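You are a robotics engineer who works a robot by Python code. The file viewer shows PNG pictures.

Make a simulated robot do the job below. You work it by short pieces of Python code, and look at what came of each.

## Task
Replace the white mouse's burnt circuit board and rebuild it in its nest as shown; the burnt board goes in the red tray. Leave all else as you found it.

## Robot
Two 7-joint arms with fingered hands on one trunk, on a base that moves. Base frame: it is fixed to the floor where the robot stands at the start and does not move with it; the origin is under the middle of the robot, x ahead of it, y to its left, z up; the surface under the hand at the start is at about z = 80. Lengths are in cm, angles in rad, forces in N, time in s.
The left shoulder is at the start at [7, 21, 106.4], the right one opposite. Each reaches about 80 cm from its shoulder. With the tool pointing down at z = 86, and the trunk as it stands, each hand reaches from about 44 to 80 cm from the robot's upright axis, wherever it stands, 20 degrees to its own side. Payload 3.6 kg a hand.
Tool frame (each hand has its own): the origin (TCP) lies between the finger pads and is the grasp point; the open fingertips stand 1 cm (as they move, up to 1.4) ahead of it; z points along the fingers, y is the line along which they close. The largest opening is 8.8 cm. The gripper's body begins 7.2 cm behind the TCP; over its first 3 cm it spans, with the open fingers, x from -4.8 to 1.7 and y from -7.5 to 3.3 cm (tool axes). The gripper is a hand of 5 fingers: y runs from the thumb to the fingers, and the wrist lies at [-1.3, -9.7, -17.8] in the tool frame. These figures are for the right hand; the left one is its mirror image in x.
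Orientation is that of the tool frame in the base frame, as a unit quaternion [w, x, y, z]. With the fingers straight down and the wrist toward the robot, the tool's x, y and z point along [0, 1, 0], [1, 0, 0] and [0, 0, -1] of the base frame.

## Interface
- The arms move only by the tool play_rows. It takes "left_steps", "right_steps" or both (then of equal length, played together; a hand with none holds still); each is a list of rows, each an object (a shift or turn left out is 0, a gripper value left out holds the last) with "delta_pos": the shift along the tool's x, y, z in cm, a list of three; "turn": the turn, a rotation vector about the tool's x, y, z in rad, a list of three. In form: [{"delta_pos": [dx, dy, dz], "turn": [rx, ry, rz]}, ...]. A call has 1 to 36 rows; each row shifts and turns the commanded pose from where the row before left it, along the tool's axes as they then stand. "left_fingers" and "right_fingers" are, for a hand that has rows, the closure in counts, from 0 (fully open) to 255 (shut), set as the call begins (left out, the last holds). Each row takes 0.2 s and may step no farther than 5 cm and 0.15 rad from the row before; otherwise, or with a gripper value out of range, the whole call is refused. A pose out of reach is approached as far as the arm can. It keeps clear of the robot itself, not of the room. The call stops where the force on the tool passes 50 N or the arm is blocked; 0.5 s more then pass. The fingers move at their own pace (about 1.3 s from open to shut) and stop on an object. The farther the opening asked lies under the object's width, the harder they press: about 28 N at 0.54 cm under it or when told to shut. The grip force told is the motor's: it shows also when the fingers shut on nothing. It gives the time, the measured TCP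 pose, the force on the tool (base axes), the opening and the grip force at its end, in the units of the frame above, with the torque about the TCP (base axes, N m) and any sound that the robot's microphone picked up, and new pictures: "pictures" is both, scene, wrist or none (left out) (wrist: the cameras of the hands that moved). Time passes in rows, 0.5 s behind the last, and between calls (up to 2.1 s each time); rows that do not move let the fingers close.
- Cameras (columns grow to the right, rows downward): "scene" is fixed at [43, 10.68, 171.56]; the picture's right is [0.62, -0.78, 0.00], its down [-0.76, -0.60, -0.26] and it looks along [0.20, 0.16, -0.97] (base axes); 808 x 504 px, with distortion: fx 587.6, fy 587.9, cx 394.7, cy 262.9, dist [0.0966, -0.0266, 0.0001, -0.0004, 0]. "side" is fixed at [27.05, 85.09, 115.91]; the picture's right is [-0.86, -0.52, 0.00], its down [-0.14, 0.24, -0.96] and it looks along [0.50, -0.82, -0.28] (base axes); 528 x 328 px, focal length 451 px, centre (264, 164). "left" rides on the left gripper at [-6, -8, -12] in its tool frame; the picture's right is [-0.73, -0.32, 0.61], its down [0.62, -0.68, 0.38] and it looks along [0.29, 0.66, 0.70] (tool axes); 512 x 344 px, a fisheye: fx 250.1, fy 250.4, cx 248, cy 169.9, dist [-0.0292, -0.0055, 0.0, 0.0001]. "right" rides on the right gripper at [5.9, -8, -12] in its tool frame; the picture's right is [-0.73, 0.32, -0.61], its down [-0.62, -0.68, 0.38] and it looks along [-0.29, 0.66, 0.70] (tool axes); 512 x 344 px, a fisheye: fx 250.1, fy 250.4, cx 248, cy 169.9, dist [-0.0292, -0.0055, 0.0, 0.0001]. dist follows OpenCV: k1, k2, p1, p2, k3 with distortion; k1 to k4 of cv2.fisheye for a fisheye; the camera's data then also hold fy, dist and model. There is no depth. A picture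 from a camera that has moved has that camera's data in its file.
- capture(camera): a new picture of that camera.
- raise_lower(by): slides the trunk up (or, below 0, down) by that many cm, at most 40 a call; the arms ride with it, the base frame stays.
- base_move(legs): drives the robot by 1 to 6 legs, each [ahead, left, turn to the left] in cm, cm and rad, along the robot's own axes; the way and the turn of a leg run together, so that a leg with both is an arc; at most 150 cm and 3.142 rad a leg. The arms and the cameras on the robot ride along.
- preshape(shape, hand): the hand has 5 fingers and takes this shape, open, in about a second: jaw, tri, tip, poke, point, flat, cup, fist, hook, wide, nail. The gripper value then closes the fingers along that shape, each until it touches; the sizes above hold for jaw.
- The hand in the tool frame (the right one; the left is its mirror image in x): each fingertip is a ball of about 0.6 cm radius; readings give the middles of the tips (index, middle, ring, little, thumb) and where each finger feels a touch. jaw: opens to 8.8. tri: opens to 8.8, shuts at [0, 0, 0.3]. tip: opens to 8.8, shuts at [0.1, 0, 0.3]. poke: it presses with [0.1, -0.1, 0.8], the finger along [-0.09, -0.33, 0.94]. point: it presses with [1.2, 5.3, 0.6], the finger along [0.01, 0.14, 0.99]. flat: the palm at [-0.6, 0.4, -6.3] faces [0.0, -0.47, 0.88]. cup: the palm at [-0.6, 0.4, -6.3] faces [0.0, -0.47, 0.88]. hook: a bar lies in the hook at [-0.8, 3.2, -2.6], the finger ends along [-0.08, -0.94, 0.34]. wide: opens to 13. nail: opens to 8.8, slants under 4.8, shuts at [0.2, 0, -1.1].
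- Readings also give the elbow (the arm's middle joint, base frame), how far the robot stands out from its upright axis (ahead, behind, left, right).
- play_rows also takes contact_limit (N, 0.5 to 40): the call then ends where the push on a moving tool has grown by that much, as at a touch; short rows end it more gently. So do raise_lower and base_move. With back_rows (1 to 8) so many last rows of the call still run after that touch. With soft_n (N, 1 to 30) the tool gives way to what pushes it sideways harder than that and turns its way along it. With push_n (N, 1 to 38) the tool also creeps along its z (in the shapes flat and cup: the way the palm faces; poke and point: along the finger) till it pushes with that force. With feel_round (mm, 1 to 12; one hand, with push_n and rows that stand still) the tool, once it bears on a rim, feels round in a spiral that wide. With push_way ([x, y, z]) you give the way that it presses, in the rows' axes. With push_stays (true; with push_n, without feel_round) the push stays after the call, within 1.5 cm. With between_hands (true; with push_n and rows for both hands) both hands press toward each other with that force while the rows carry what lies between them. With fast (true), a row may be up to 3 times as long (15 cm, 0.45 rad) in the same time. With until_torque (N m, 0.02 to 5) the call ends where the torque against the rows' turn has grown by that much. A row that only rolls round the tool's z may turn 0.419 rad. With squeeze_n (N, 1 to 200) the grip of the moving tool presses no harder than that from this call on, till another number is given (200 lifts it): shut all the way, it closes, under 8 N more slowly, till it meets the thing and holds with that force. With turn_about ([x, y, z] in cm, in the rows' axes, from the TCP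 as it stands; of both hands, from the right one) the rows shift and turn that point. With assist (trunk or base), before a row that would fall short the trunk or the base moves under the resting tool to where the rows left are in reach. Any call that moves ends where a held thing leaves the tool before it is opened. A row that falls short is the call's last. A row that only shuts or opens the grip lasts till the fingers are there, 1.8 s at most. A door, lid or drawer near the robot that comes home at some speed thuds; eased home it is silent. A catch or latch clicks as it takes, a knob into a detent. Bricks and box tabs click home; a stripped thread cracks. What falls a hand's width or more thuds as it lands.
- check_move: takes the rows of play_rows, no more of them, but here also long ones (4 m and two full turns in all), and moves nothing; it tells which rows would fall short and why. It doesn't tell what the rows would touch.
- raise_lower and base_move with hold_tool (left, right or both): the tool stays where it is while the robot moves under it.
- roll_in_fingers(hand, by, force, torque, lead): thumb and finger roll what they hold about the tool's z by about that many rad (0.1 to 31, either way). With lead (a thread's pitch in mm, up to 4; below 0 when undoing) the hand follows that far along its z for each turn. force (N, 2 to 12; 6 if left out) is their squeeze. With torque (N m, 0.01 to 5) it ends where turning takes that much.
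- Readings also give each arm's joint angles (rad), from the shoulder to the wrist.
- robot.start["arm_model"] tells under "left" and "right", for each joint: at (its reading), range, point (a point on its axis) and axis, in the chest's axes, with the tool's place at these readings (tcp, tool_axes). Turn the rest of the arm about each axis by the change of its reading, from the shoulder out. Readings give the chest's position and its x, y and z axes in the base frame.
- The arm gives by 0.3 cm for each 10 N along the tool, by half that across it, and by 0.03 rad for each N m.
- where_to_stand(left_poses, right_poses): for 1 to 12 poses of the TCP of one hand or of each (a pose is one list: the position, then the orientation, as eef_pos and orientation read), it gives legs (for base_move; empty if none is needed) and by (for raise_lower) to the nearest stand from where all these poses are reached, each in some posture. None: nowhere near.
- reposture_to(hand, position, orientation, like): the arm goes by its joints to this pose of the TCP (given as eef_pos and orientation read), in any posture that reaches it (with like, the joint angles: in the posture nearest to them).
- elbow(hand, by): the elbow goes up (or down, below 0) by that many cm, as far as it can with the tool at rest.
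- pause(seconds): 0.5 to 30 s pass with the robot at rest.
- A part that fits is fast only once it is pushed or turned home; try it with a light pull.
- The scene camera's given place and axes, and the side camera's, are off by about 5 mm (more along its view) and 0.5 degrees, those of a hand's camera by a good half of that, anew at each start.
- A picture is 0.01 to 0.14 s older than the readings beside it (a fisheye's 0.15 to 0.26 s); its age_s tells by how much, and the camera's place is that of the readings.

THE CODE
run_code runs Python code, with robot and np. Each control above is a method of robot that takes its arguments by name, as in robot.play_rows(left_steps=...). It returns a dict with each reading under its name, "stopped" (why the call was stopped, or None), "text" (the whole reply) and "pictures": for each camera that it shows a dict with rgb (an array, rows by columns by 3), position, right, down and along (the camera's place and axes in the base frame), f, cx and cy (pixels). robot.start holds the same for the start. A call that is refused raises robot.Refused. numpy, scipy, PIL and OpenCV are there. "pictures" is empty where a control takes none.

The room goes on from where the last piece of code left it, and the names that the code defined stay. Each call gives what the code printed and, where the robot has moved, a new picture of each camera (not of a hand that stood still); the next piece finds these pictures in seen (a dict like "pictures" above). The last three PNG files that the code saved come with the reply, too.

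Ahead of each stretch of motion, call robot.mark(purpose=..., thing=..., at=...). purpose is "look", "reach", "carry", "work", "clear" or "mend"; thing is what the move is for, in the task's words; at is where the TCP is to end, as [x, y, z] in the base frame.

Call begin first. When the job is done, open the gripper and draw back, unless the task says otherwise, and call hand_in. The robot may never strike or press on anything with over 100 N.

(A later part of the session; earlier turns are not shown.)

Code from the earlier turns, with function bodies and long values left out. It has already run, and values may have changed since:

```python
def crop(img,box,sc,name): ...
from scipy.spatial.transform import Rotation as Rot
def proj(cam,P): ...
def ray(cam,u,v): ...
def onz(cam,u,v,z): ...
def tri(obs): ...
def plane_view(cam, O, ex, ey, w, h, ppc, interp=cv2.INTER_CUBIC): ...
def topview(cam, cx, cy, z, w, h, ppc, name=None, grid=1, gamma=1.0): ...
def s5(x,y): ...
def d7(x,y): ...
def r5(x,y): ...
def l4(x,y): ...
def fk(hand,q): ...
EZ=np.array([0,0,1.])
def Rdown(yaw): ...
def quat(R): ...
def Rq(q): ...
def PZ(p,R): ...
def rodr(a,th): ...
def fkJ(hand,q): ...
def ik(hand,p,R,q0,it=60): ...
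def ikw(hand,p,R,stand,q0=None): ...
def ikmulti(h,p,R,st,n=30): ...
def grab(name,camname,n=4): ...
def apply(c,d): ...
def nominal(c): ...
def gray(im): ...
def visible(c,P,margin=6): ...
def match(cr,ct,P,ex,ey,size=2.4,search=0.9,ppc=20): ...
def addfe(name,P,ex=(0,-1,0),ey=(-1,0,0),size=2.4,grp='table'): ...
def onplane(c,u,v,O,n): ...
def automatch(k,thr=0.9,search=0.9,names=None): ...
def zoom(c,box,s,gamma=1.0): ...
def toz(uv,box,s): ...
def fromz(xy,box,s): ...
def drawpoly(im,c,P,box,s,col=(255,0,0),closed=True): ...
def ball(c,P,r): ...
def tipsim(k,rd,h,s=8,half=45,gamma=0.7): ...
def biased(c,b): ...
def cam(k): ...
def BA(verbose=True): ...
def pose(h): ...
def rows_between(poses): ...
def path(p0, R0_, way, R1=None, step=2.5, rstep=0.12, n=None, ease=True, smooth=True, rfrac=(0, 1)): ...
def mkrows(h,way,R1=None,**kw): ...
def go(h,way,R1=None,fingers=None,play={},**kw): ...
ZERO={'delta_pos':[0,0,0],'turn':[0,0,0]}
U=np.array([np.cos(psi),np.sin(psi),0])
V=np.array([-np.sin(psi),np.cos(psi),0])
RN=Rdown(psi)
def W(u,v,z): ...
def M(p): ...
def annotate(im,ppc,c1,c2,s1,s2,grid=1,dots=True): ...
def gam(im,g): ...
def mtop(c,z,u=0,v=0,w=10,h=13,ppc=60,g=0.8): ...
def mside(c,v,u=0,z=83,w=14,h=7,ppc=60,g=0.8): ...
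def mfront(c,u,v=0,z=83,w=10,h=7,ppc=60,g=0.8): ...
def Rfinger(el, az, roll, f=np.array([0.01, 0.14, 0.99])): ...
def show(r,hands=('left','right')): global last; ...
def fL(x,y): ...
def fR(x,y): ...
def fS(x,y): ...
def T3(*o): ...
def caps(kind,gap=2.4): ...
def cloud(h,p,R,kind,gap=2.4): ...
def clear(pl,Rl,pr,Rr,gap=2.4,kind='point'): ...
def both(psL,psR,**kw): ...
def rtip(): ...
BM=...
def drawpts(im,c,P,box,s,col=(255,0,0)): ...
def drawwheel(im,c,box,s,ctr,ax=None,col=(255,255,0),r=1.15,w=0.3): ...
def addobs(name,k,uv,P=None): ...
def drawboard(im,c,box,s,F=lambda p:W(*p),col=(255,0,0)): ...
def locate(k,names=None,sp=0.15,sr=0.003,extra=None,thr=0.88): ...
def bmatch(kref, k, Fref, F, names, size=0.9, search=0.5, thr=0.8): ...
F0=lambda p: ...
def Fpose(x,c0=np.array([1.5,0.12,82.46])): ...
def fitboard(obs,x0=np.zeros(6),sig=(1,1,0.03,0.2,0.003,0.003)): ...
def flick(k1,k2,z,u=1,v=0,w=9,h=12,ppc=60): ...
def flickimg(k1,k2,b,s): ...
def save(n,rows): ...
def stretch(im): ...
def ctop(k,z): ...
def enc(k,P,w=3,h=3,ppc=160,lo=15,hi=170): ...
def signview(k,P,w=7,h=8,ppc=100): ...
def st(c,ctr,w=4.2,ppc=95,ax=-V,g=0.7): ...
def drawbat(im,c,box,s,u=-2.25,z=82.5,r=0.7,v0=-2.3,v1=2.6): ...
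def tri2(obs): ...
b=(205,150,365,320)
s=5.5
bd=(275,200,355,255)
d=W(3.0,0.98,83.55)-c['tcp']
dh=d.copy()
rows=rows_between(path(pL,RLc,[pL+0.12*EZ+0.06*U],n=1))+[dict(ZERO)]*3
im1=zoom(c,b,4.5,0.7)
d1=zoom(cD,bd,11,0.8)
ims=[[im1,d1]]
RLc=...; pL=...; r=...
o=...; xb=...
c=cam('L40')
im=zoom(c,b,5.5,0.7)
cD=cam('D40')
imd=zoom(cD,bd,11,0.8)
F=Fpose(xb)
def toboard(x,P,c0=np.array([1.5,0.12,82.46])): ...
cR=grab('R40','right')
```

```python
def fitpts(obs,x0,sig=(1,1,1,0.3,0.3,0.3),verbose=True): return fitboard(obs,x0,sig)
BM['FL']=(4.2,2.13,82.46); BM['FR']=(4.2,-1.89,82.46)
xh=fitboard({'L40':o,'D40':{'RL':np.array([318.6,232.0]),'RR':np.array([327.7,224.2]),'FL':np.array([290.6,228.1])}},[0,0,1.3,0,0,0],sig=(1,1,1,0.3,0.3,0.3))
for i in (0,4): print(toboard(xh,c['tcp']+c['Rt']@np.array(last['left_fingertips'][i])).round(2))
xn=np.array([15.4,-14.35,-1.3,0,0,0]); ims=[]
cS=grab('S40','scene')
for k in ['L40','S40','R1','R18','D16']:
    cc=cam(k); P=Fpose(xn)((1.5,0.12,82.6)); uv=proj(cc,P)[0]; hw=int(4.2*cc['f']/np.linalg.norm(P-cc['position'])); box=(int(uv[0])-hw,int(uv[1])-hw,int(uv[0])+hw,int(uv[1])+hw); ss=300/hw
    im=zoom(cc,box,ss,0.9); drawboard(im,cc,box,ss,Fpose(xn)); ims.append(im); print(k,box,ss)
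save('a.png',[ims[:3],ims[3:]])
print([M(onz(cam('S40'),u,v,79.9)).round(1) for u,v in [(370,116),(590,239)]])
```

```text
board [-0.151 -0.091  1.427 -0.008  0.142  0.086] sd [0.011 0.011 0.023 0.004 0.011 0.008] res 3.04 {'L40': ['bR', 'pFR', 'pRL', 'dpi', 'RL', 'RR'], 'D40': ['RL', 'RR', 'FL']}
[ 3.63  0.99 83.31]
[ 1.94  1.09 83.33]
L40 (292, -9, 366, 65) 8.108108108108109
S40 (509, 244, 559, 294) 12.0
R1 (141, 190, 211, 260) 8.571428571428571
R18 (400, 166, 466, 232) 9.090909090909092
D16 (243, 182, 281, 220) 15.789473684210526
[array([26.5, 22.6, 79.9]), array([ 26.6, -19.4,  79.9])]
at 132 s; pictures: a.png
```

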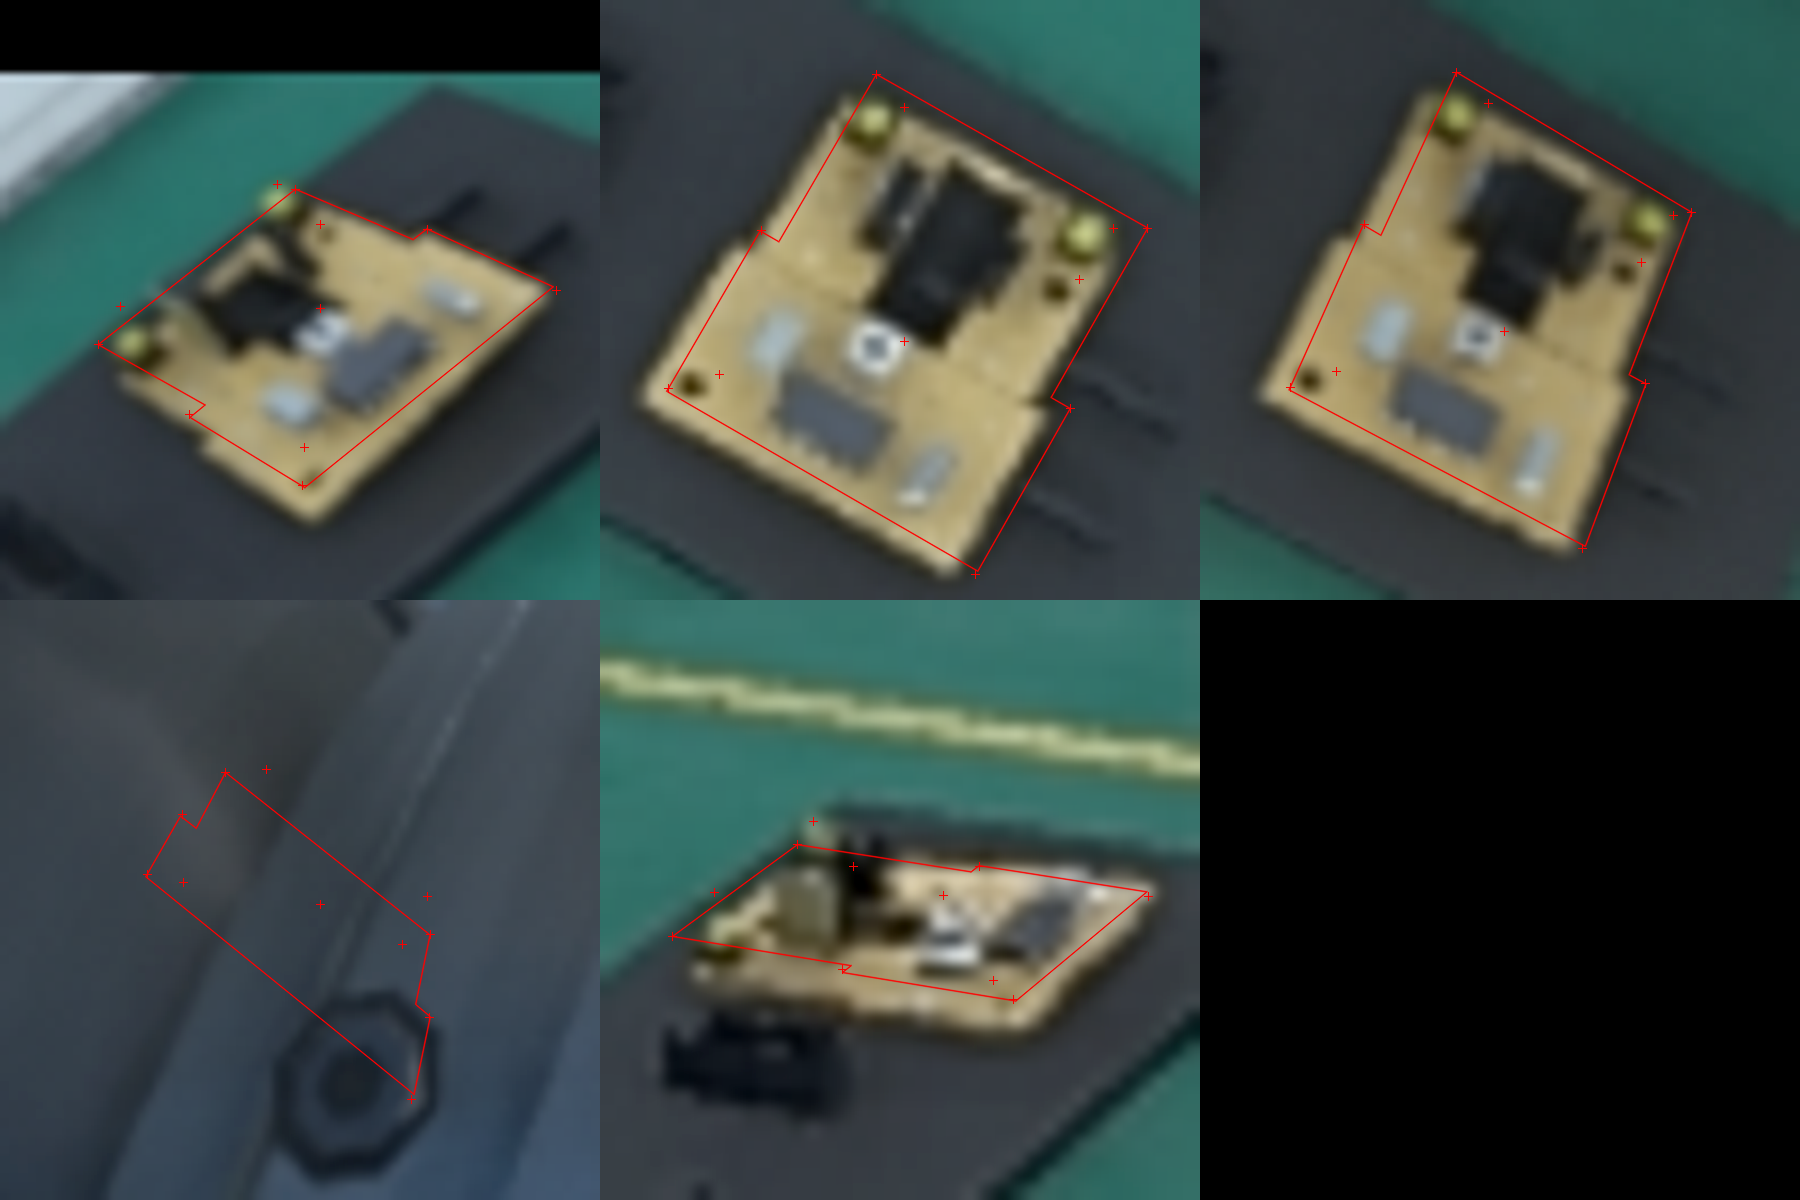

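```python
def px(box,s,d): return {k:np.array([box[0]+v[0]/s-0.5,box[1]+v[1]/s-0.5]) for k,v in d.items()}
obsN={'L40':px((292,-9),8.108,dict(bL=(131,343),bR=(279,203),dpi=(322,330),pRL=(315,480),pFR=(325,236),RL=(313,523),RR=(551,290),sL=(203,452))),
 'S40':px((509,244),12,dict(bL=(274,119),bR=(485,233),dpi=(275,347),pRL=(91,385),pFR=(457,289),RL=(40,398),RR=(349,575),sL=(132,243),sR=(443,405))),
 'R1':px((141,190),8.571,dict(bL=(255,113),bR=(451,221),dpi=(279,336),pRL=(109,379),pFR=(424,272),RL=(59,395),RR=(370,552))),
 'D16':px((243,182),15.79,dict(RL=(425,428),RR=(552,297),FL=(92,368)))}
xn=fitboard(obsN,xn,sig=(1,1,1,0.3,0.3,0.3)); Fn=Fpose(xn)
for k,o in obsN.items(): print(k,{n:(proj(cam(k),Fn(BM[n]))[0]-uv).round(1).tolist() for n,uv in o.items()})
for n in ['RL','RR','FL','FR']: print(n,M(Fn(BM[n])).round(2))
print('enc',M(Fn((2.8,0.83,83.3))).round(2),Fn((2.8,0.83,83.3)).round(2))
ims=[]
for k in ['L40','S40','R1','D16']:
    cc=cam(k); P=Fn((1.5,0.12,82.6)); uv=proj(cc,P)[0]; hw=int(4.2*cc['f']/np.linalg.norm(P-cc['position'])); box=(int(uv[0])-hw,int(uv[1])-hw,int(uv[0])+hw,int(uv[1])+hw); ss=400/hw
    im=zoom(cc,box,ss,0.75); drawboard(im,cc,box,ss,Fn)
    drawpoly(im,cc,[Fn(p) for p in[(2.25,1.05,83.66),(3.35,1.05,83.66),(3.35,0.62,83.66),(2.25,0.62,83.66)]],box,ss,(255,0,255)); ims.append(im)
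save('a.png',[ims[:2],ims[2:]])
```

```text
board [ 1.5167e+01 -1.4139e+01 -1.4570e+00 -1.0000e-02 -1.2700e-01  4.2000e-02] sd [0.014 0.01  0.019 0.004 0.008 0.006] res 0.68 {'L40': ['bL', 'bR', 'dpi', 'pRL', 'pFR', 'RL', 'RR', 'sL'], 'S40': ['bL', 'bR', 'dpi', 'pRL', 'pFR', 'RL', 'RR', 'sL', 'sR'], 'R1': ['bL', 'bR', 'dpi', 'pRL', 'pFR', 'RL', 'RR'], 'D16': ['RL', 'RR', 'FL']}
L40 {'bL': [0.0, -0.1], 'bR': [-0.5, -0.3], 'dpi': [-0.1, 0.3], 'pRL': [-0.4, 0.1], 'pFR': [-0.4, 0.3], 'RL': [-0.3, -0.2], 'RR': [-0.1, 0.4], 'sL': [-0.1, 0.0]}
S40 {'bL': [-0.1, 0.1], 'bR': [0.1, 0.1], 'dpi': [0.1, 0.1], 'pRL': [0.0, 0.0], 'pFR': [-0.0, -0.1], 'RL': [0.0, 0.1], 'RR': [0.4, 0.1], 'sL': [0.1, 0.2], 'sR': [0.4, 0.7]}
R1 {'bL': [0.2, 0.3], 'bR': [0.0, -0.0], 'dpi': [-0.1, 0.2], 'pRL': [0.0, 0.2], 'pFR': [-0.1, -0.2], 'RL': [0.4, 0.3], 'RR': [-0.3, 0.4]}
D16 {'RL': [-0.2, 0.2], 'RR': [0.4, -0.6], 'FL': [-0.6, 0.7]}
RL [ 14.16 -11.72  80.84]
RR [ 14.06 -16.27  81.34]
FL [ 19.38 -12.06  80.64]
FR [ 19.35 -16.05  81.14]
enc [ 18.01 -13.22  81.69] [75.51  7.85 81.69]
at 132 s; pictures: a.png
```

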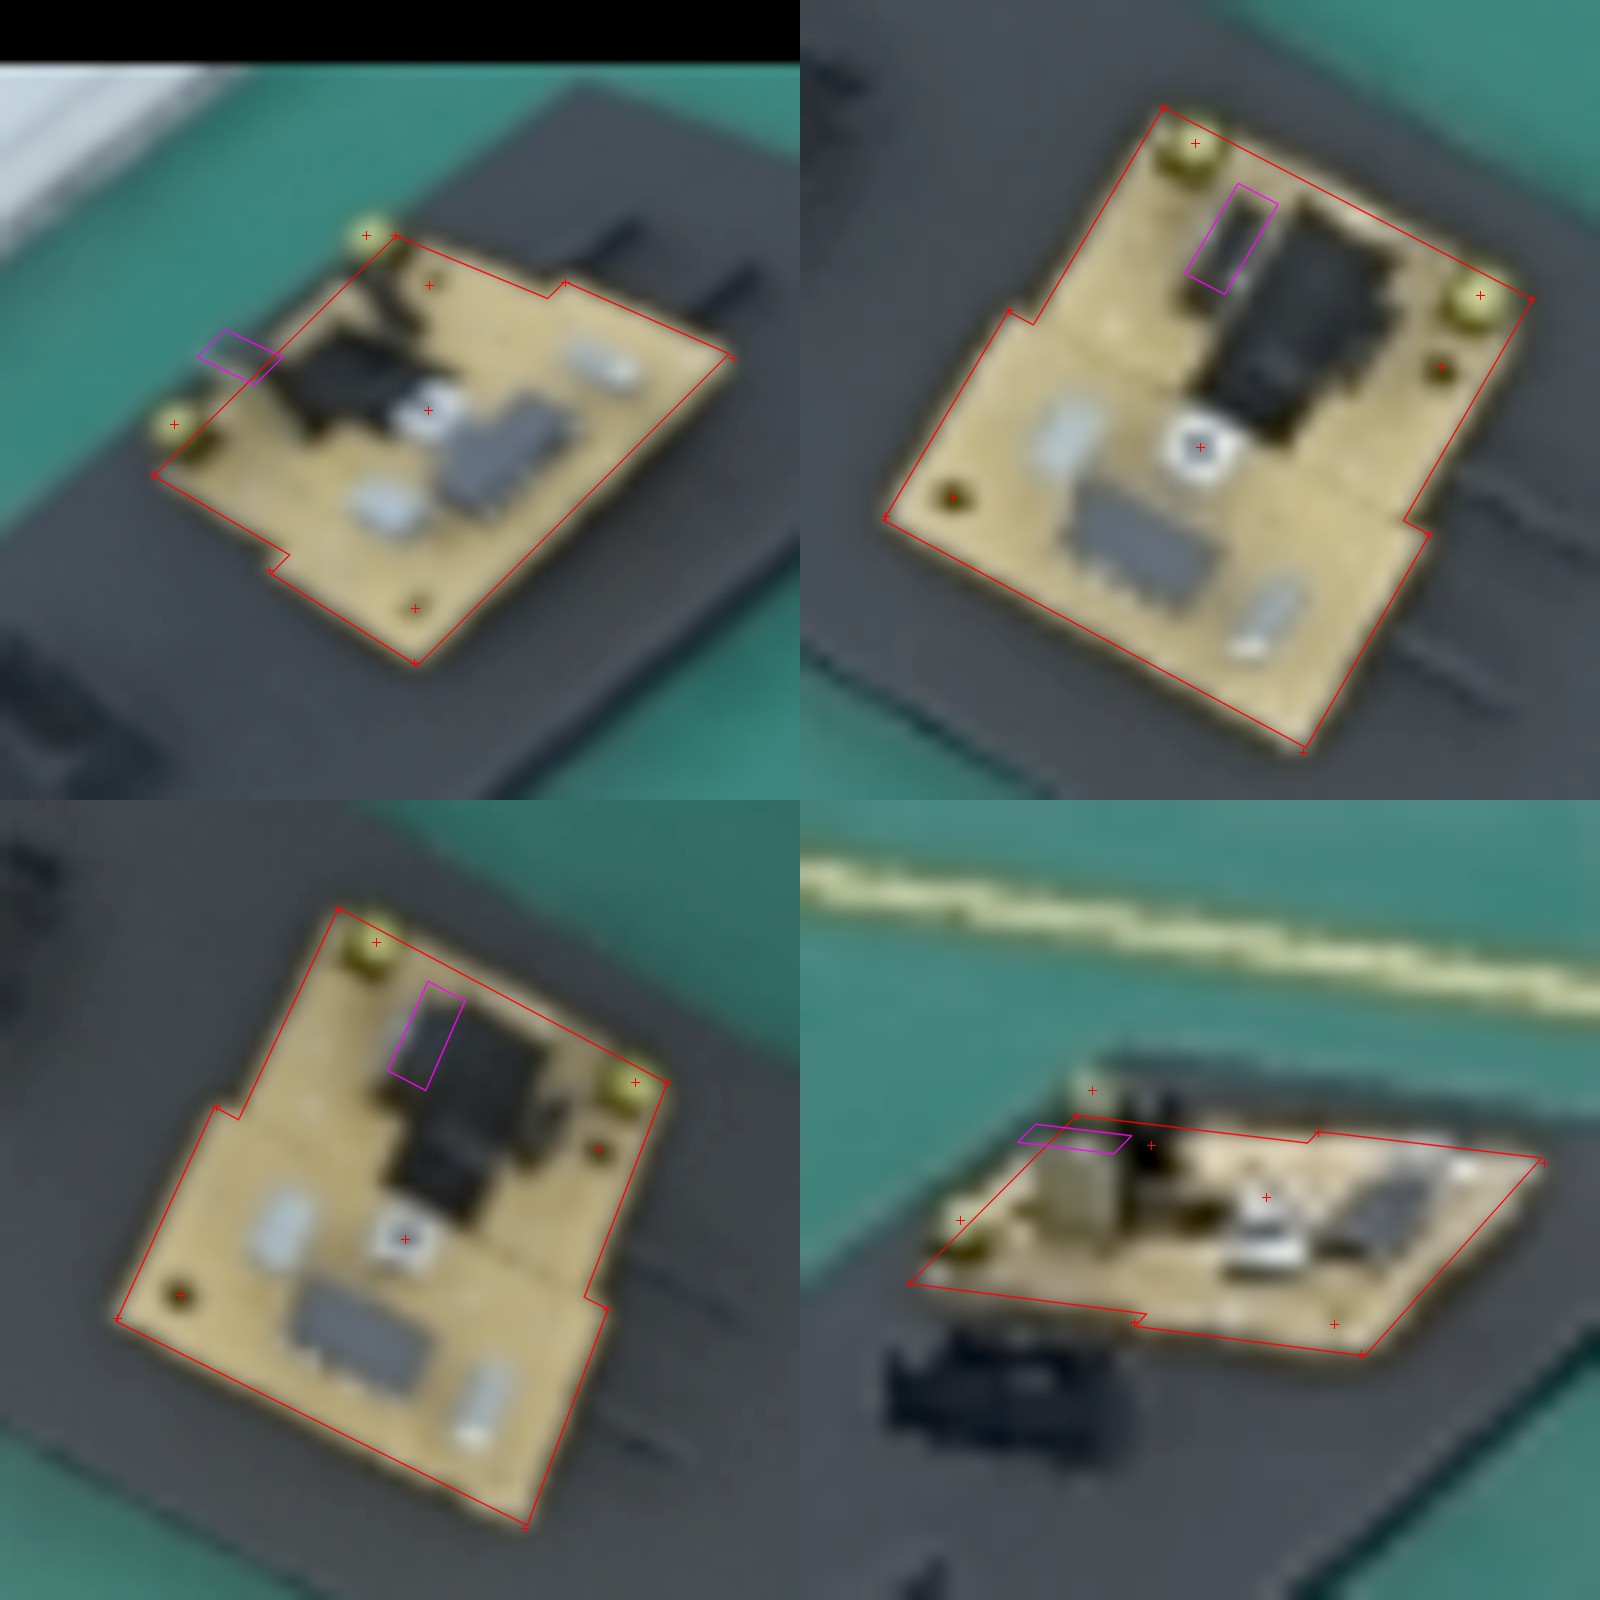

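```python
MW=np.stack([U,V,EZ],1)
def Rboard(x): return MW@Rot.from_rotvec([x[4],x[5],x[3]]).as_matrix()@MW.T
RNB=Rboard(xn)@RN
pL,RLc=pose('left'); pR,RRc=pose('right')
RT=Rot.from_rotvec([0,0,-0.25]).as_matrix()@RLc
TRP=np.array([75.2,60.0,84.6])
psL=path(pL,RLc,[pL+[0.3,0,5.5],TRP+[0,-3,6.5],TRP],RT,n=19,rfrac=(0.15,0.9))
hov=Fn((2.8,0.83,83.3))+RNB@np.array([0,-1.0,-5.0])
psR=[(pR,RRc)]+path(pR,RRc,[pR+3.5*EZ,pR+6.5*EZ-5*V,hov+2.5*EZ-5*U,hov],RNB,n=18,rfrac=(0.2,0.95))
r=robot.check_move(left_steps=rows_between(psL),right_steps=rows_between(psR)); print(r['text'])
print(max(np.linalg.norm(x['delta_pos']) for x in rows_between(psL)),hov)
```

```text
every row is in reach
left fingertips at the last pose, as now bent (base frame): [[75.8, 59.7, 84.1], [75.3, 60.7, 89.4], [75.3, 62.1, 89.9], [75.3, 63.1, 90.4], [74.2, 60.1, 84.3]]
right fingertips at the last pose, as now bent (base frame): [[79.7, 10.1, 85.4], [74.4, 8.2, 90.8], [74.4, 7.0, 91.5], [74.5, 6.1, 91.9], [77.2, 10.4, 87.8]]
3.3902577069393507 [74.65348978  8.38947448 86.68875543]
at 132 s; pictures: scene, side
```

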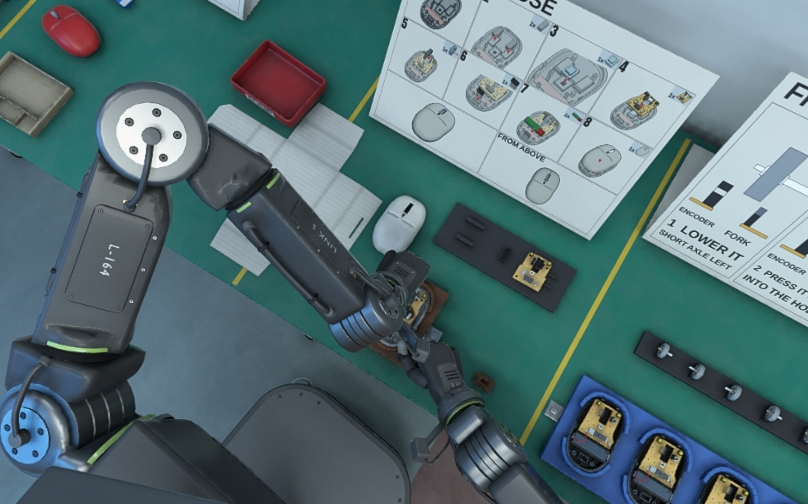

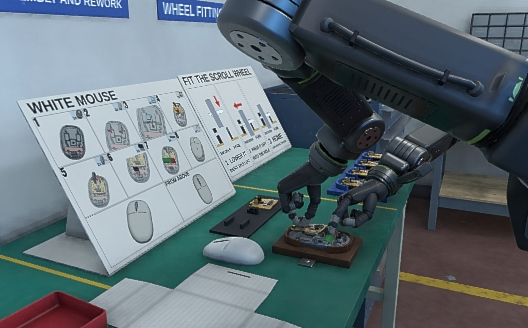

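```python
robot.mark(purpose='carry',thing='burnt circuit board',at=[float(a) for a in TRP])
r=both(psL,psR)
print(r['left_fingertips'])
cL=grab('L41','left'); cR=grab('R41','right'); cD=grab('D41','side'); cS=grab('S41','scene')
save('a.png',[[zoom(cL,(150,100,400,340),4,0.8),zoom(cD,(0,230,130,328),7)]])
```

```text
t 135.9 stopped: stopped in row 15 (left hand): the held thing left the tool; the commanded pose is now the measured one
  left [71.79, 49.65, 90.37] M [19.32 28.72 90.37] [-0.018, 0.732, 0.681, -0.015] F [0.2, -0.6, -1.2] T [0.0, -0.02, 0.0] gap 0.0 grip 6.7 q [2.023, 1.141, -2.086, 1.73, 1.412, -0.922, 0.588]
  right [65.73, 8.19, 88.46] M [  8.34 -11.71  88.46] [-0.043, 0.586, 0.809, 0.022] F [-0.8, 0.2, 0.3] T [0.0, 0.01, 0.0] gap 8.03 grip 0.0 q [1.55, 0.775, -1.557, 2.039, -2.079, 1.157, -2.061]
  | stopped in row 15 (left hand): the held thing left the tool; the commanded pose is now the measured one
[[-0.08, 0.5, 0.4], [0.85, -0.36, -3.89], [2.08, -0.62, -4.67], [3.03, -0.72, -5.19], [-0.03, -0.6, 0.34]]
at 136 s; pictures: scene, right, left, side, a.png
```

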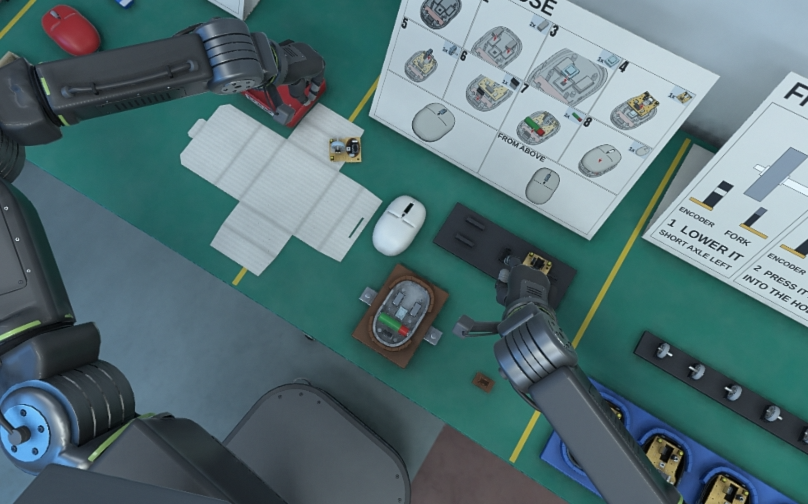

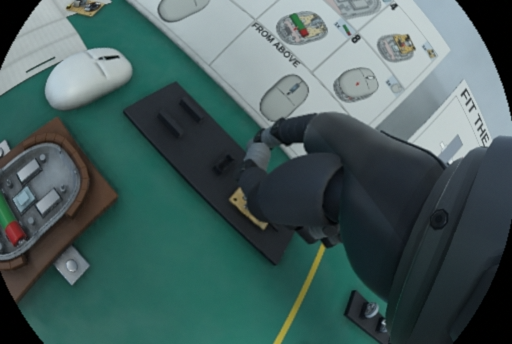

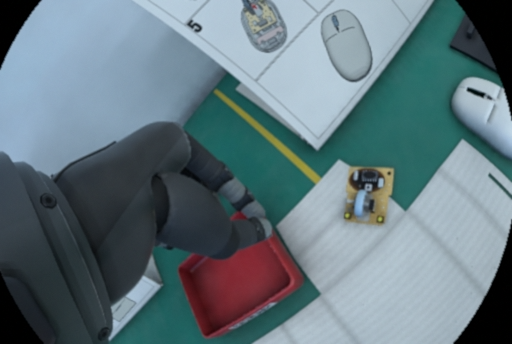

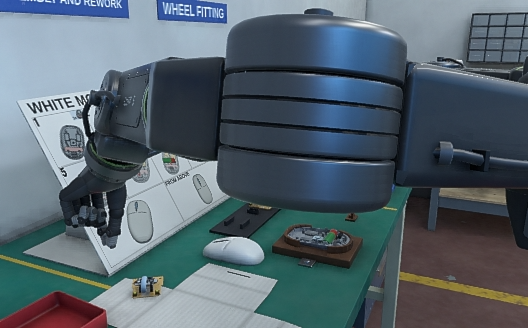

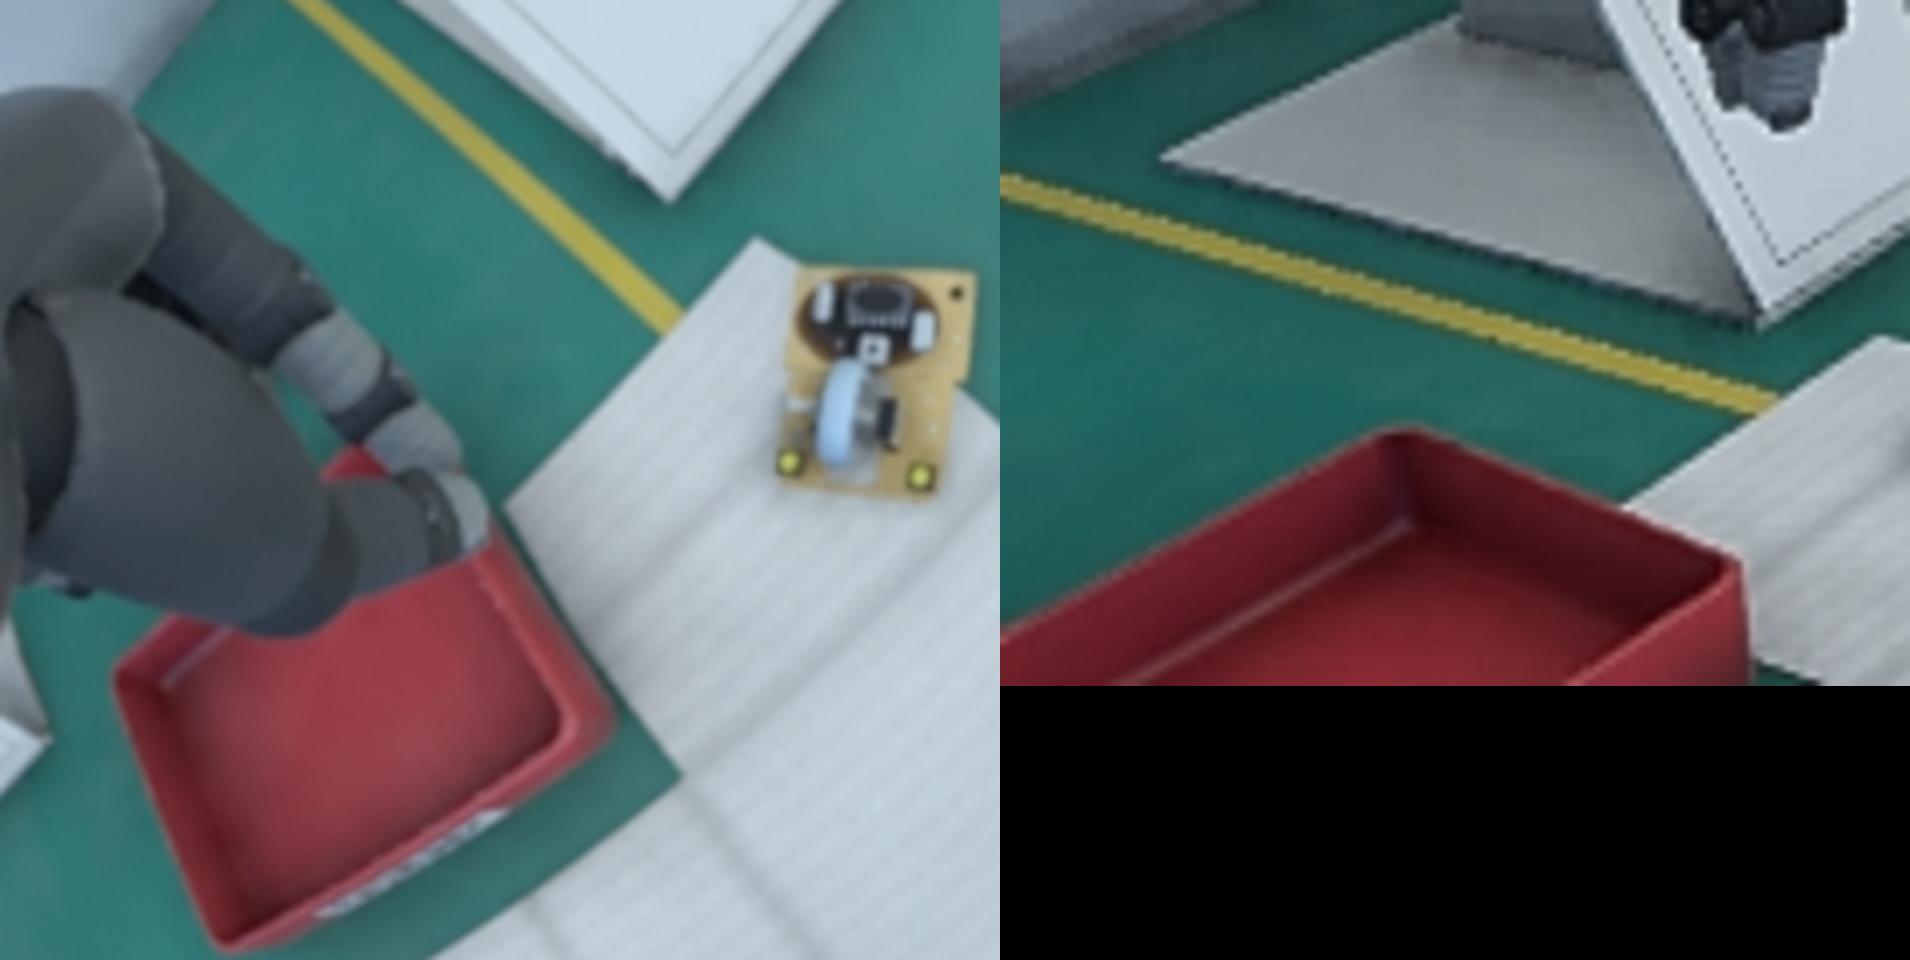

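```python
cL=grab('L41','left',n=8); cD=grab('D41','side',n=8); cS=grab('S41','scene',n=8)
try: locate('L41')
except Exception as e: print(e)
bl=(335,158,405,233); bs=(322,127,370,172); bdd=(125,268,171,304)
save('a.png',[[zoom(cL,bl,12,0.9),zoom(cS,bs,18,0.9)],[zoom(cD,bdd,20,0.9),zoom(cS,(340,250,460,380),6,0.8)]])
```

```text
L41 8 med 0.20 corr [ 0.411  0.694 -0.19   0.001  0.     0.001] sd [0.03 0.02 0.03] tcp M [19.81 29.36 90.18]
at 136 s; pictures: a.png
```

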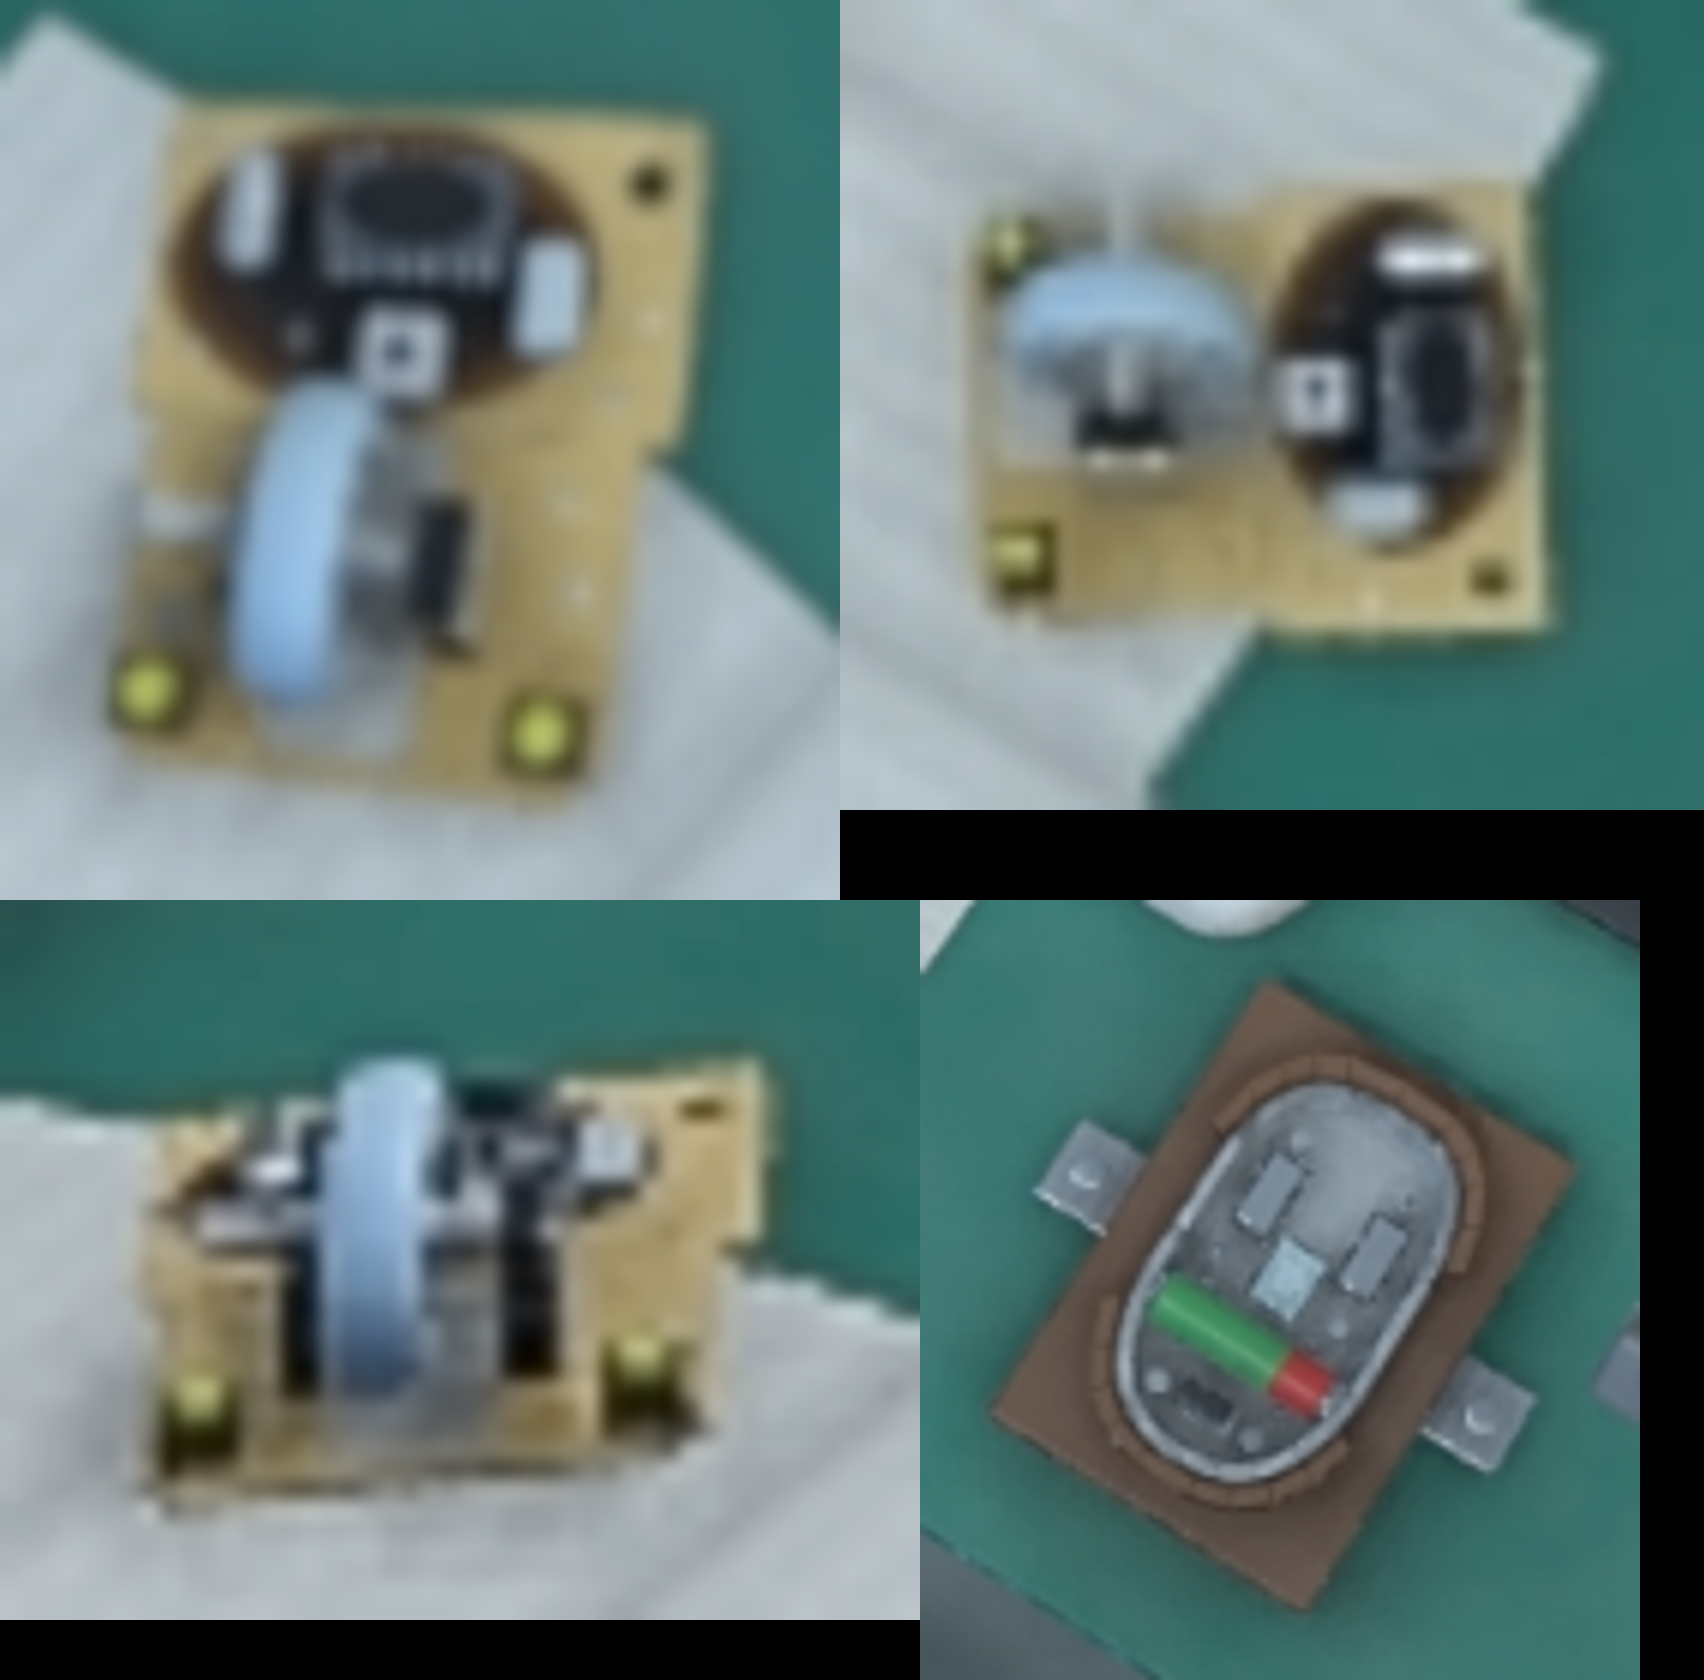

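```python
obsB={'L41':px((335,158),12,dict(bR=(147,688),bL=(540,735),dpi=(400,352),pRL=(648,183),pFR=(178,618),RL=(710,120),RR=(175,98),sL=(683,445),FL=(583,808),FR=(105,760))),
 'S41':px((322,127),18,dict(bR=(170,243),bL=(177,550),dpi=(475,390),pRL=(648,580),RL=(715,630),RR=(690,180),sL=(412,635))),
 'D41':px((125,268),20,dict(bR=(198,487),bL=(643,460),pRL=(703,208),RL=(762,160),FR=(148,592)))}
cc=cam('S41'); P=onz(cc,*obsB['S41']['dpi'],80.8); print(M(P),P)
xB=np.array([M(P)[0]-1.5,M(P)[1]-0.12,-2.1,2.1,0,0])
def Fpose(x,c0=np.array([1.5,0.12,82.46])):
    x=np.r_[x,np.zeros(6-len(x))]; Rm=(Rot.from_rotvec([0,0,x[3]])*Rot.from_rotvec([x[4],x[5],0])).as_matrix()
    return lambda p: W(*(c0+x[:3]+Rm@(np.array(p,float)-c0)))
def Rboard(x): return MW@(Rot.from_rotvec([0,0,x[3]])*Rot.from_rotvec([x[4],x[5],0])).as_matrix()@MW.T
def toboard(x,P,c0=np.array([1.5,0.12,82.46])): return c0+(MW.T@Rboard(x)@MW).T@(M(P)-c0-x[:3])
xB=fitboard(obsB,xB,sig=(3,3,3,3,0.3,0.3)); FB=Fpose(xB)
for k,o in obsB.items(): print(k,{n:(proj(cam(k),FB(BM[n]))[0]-uv).round(1).tolist() for n,uv in o.items()})
for n in ['RL','RR','FL','FR']: print(n,FB(BM[n]).round(2))
def drawwheel2(im,c,box,s,ctr,ax,r=1.17,w=0.33,col=(255,255,0),stub=0.8,axle=1.33):
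    a=np.cross(ax,EZ);a/=np.linalg.norm(a);b_=np.cross(a,ax);t=np.linspace(0,2*np.pi,40)[:,None]
    for o in(-w,w): drawpoly(im,c,ctr+o*ax+r*(np.cos(t)*a+np.sin(t)*b_),box,s,col)
    drawpoly(im,c,[ctr-w*ax,ctr-axle*ax],box,s,(255,0,255),False); drawpoly(im,c,[ctr+w*ax,ctr+stub*ax],box,s,(0,255,255),False)
RB=Rboard(xB); wc=FB((2.8,-0.22,83.46)); wa=RB@V
ims=[]
for k,box,ss in(('L41',bl,12),('S41',bs,18),('D41',bdd,20)):
    im=zoom(cam(k),box,ss,0.9); drawboard(im,cam(k),box,ss,FB); drawwheel2(im,cam(k),box,ss,wc,wa); ims.append(im)
save('a.png',[ims[:2],ims[2:]]); print(wc)
def PQ(p,R): q=Rot.from_matrix(R).as_quat(); return [float(a) for a in p]+[float(q[3]),float(q[0]),float(q[1]),float(q[2])]
yawB=0.12+xB[3]
for nm,kw in (('R wheel',dict(right_poses=[PQ(wc+0.7*EZ,Rdown(yawB))])),('R wheel+nest',dict(right_poses=[PQ(wc+0.7*EZ,Rdown(yawB)),PQ(W(2.9,0,83.9),RN)])),('L face',dict(left_poses=[PQ(wc+1.0*EZ,Rdown(yawB-np.pi/2)),PQ(W(16.85,-9,82.5),Rdown(0.12-np.pi/2)),PQ(W(16.85,-9,82.2),RN)])),('L back',dict(left_poses=[PQ(wc+0.7*EZ,Rdown(yawB-np.pi)),PQ(W(2.9,0,83.9),Rdown(0.12-np.pi))]))):
    r=robot.where_to_stand(**kw); print(nm,r['text'][:400])
```

```text
[19.16864652 22.31394607 80.8       ] [72.40954607 43.26819934 80.8       ]
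board [ 1.7420e+01  2.2647e+01 -2.2370e+00  2.1800e+00  3.0000e-03  1.2000e-02] sd [0.011 0.008 0.022 0.003 0.009 0.008] res 1.3 {'L41': ['bR', 'bL', 'dpi', 'pRL', 'pFR', 'RL', 'RR', 'sL', 'FL', 'FR'], 'S41': ['bR', 'bL', 'dpi', 'pRL', 'RL', 'RR', 'sL'], 'D41': ['bR', 'bL', 'pRL', 'RL', 'FR']}
L41 {'bR': [-0.3, -0.1], 'bL': [-0.3, -0.0], 'dpi': [-0.2, 0.2], 'pRL': [0.0, 0.0], 'pFR': [-0.2, 0.1], 'RL': [0.0, 0.3], 'RR': [-0.4, 0.3], 'sL': [-0.2, 0.2], 'FL': [1.3, -0.0], 'FR': [-0.5, -0.7]}
S41 {'bR': [0.0, 0.1], 'bL': [0.0, 0.2], 'dpi': [-0.2, 0.2], 'pRL': [0.0, 0.0], 'RL': [-0.6, -0.2], 'RR': [0.0, -0.1], 'sL': [1.2, 0.2]}
D41 {'bR': [0.1, 0.2], 'bL': [0.1, -0.4], 'pRL': [0.4, -0.5], 'RL': [0.7, 0.1], 'FR': [-0.5, 0.4]}
RL [72.08 40.28 80.28]
RR [75.54 43.28 80.19]
FL [68.81 44.36 80.2 ]
FR [71.81 47.04 80.19]
[71.491405   44.8951605  81.20708018]
R wheel legs: [[0.0, 7.5, 0.0], [0.0, 0.0, 1.047]]
by: 0.0
R wheel+nest legs: [[0.0, 37.5, 0.0], [0.0, 0.0, 0.524]]
by: 0.0
L face legs: [[7.5, -7.5, 0.0]]
by: 0.0
L back legs: [[7.5, 0.0, 0.0]]
by: 0.0
at 136 s; pictures: scene, side, a.png
```

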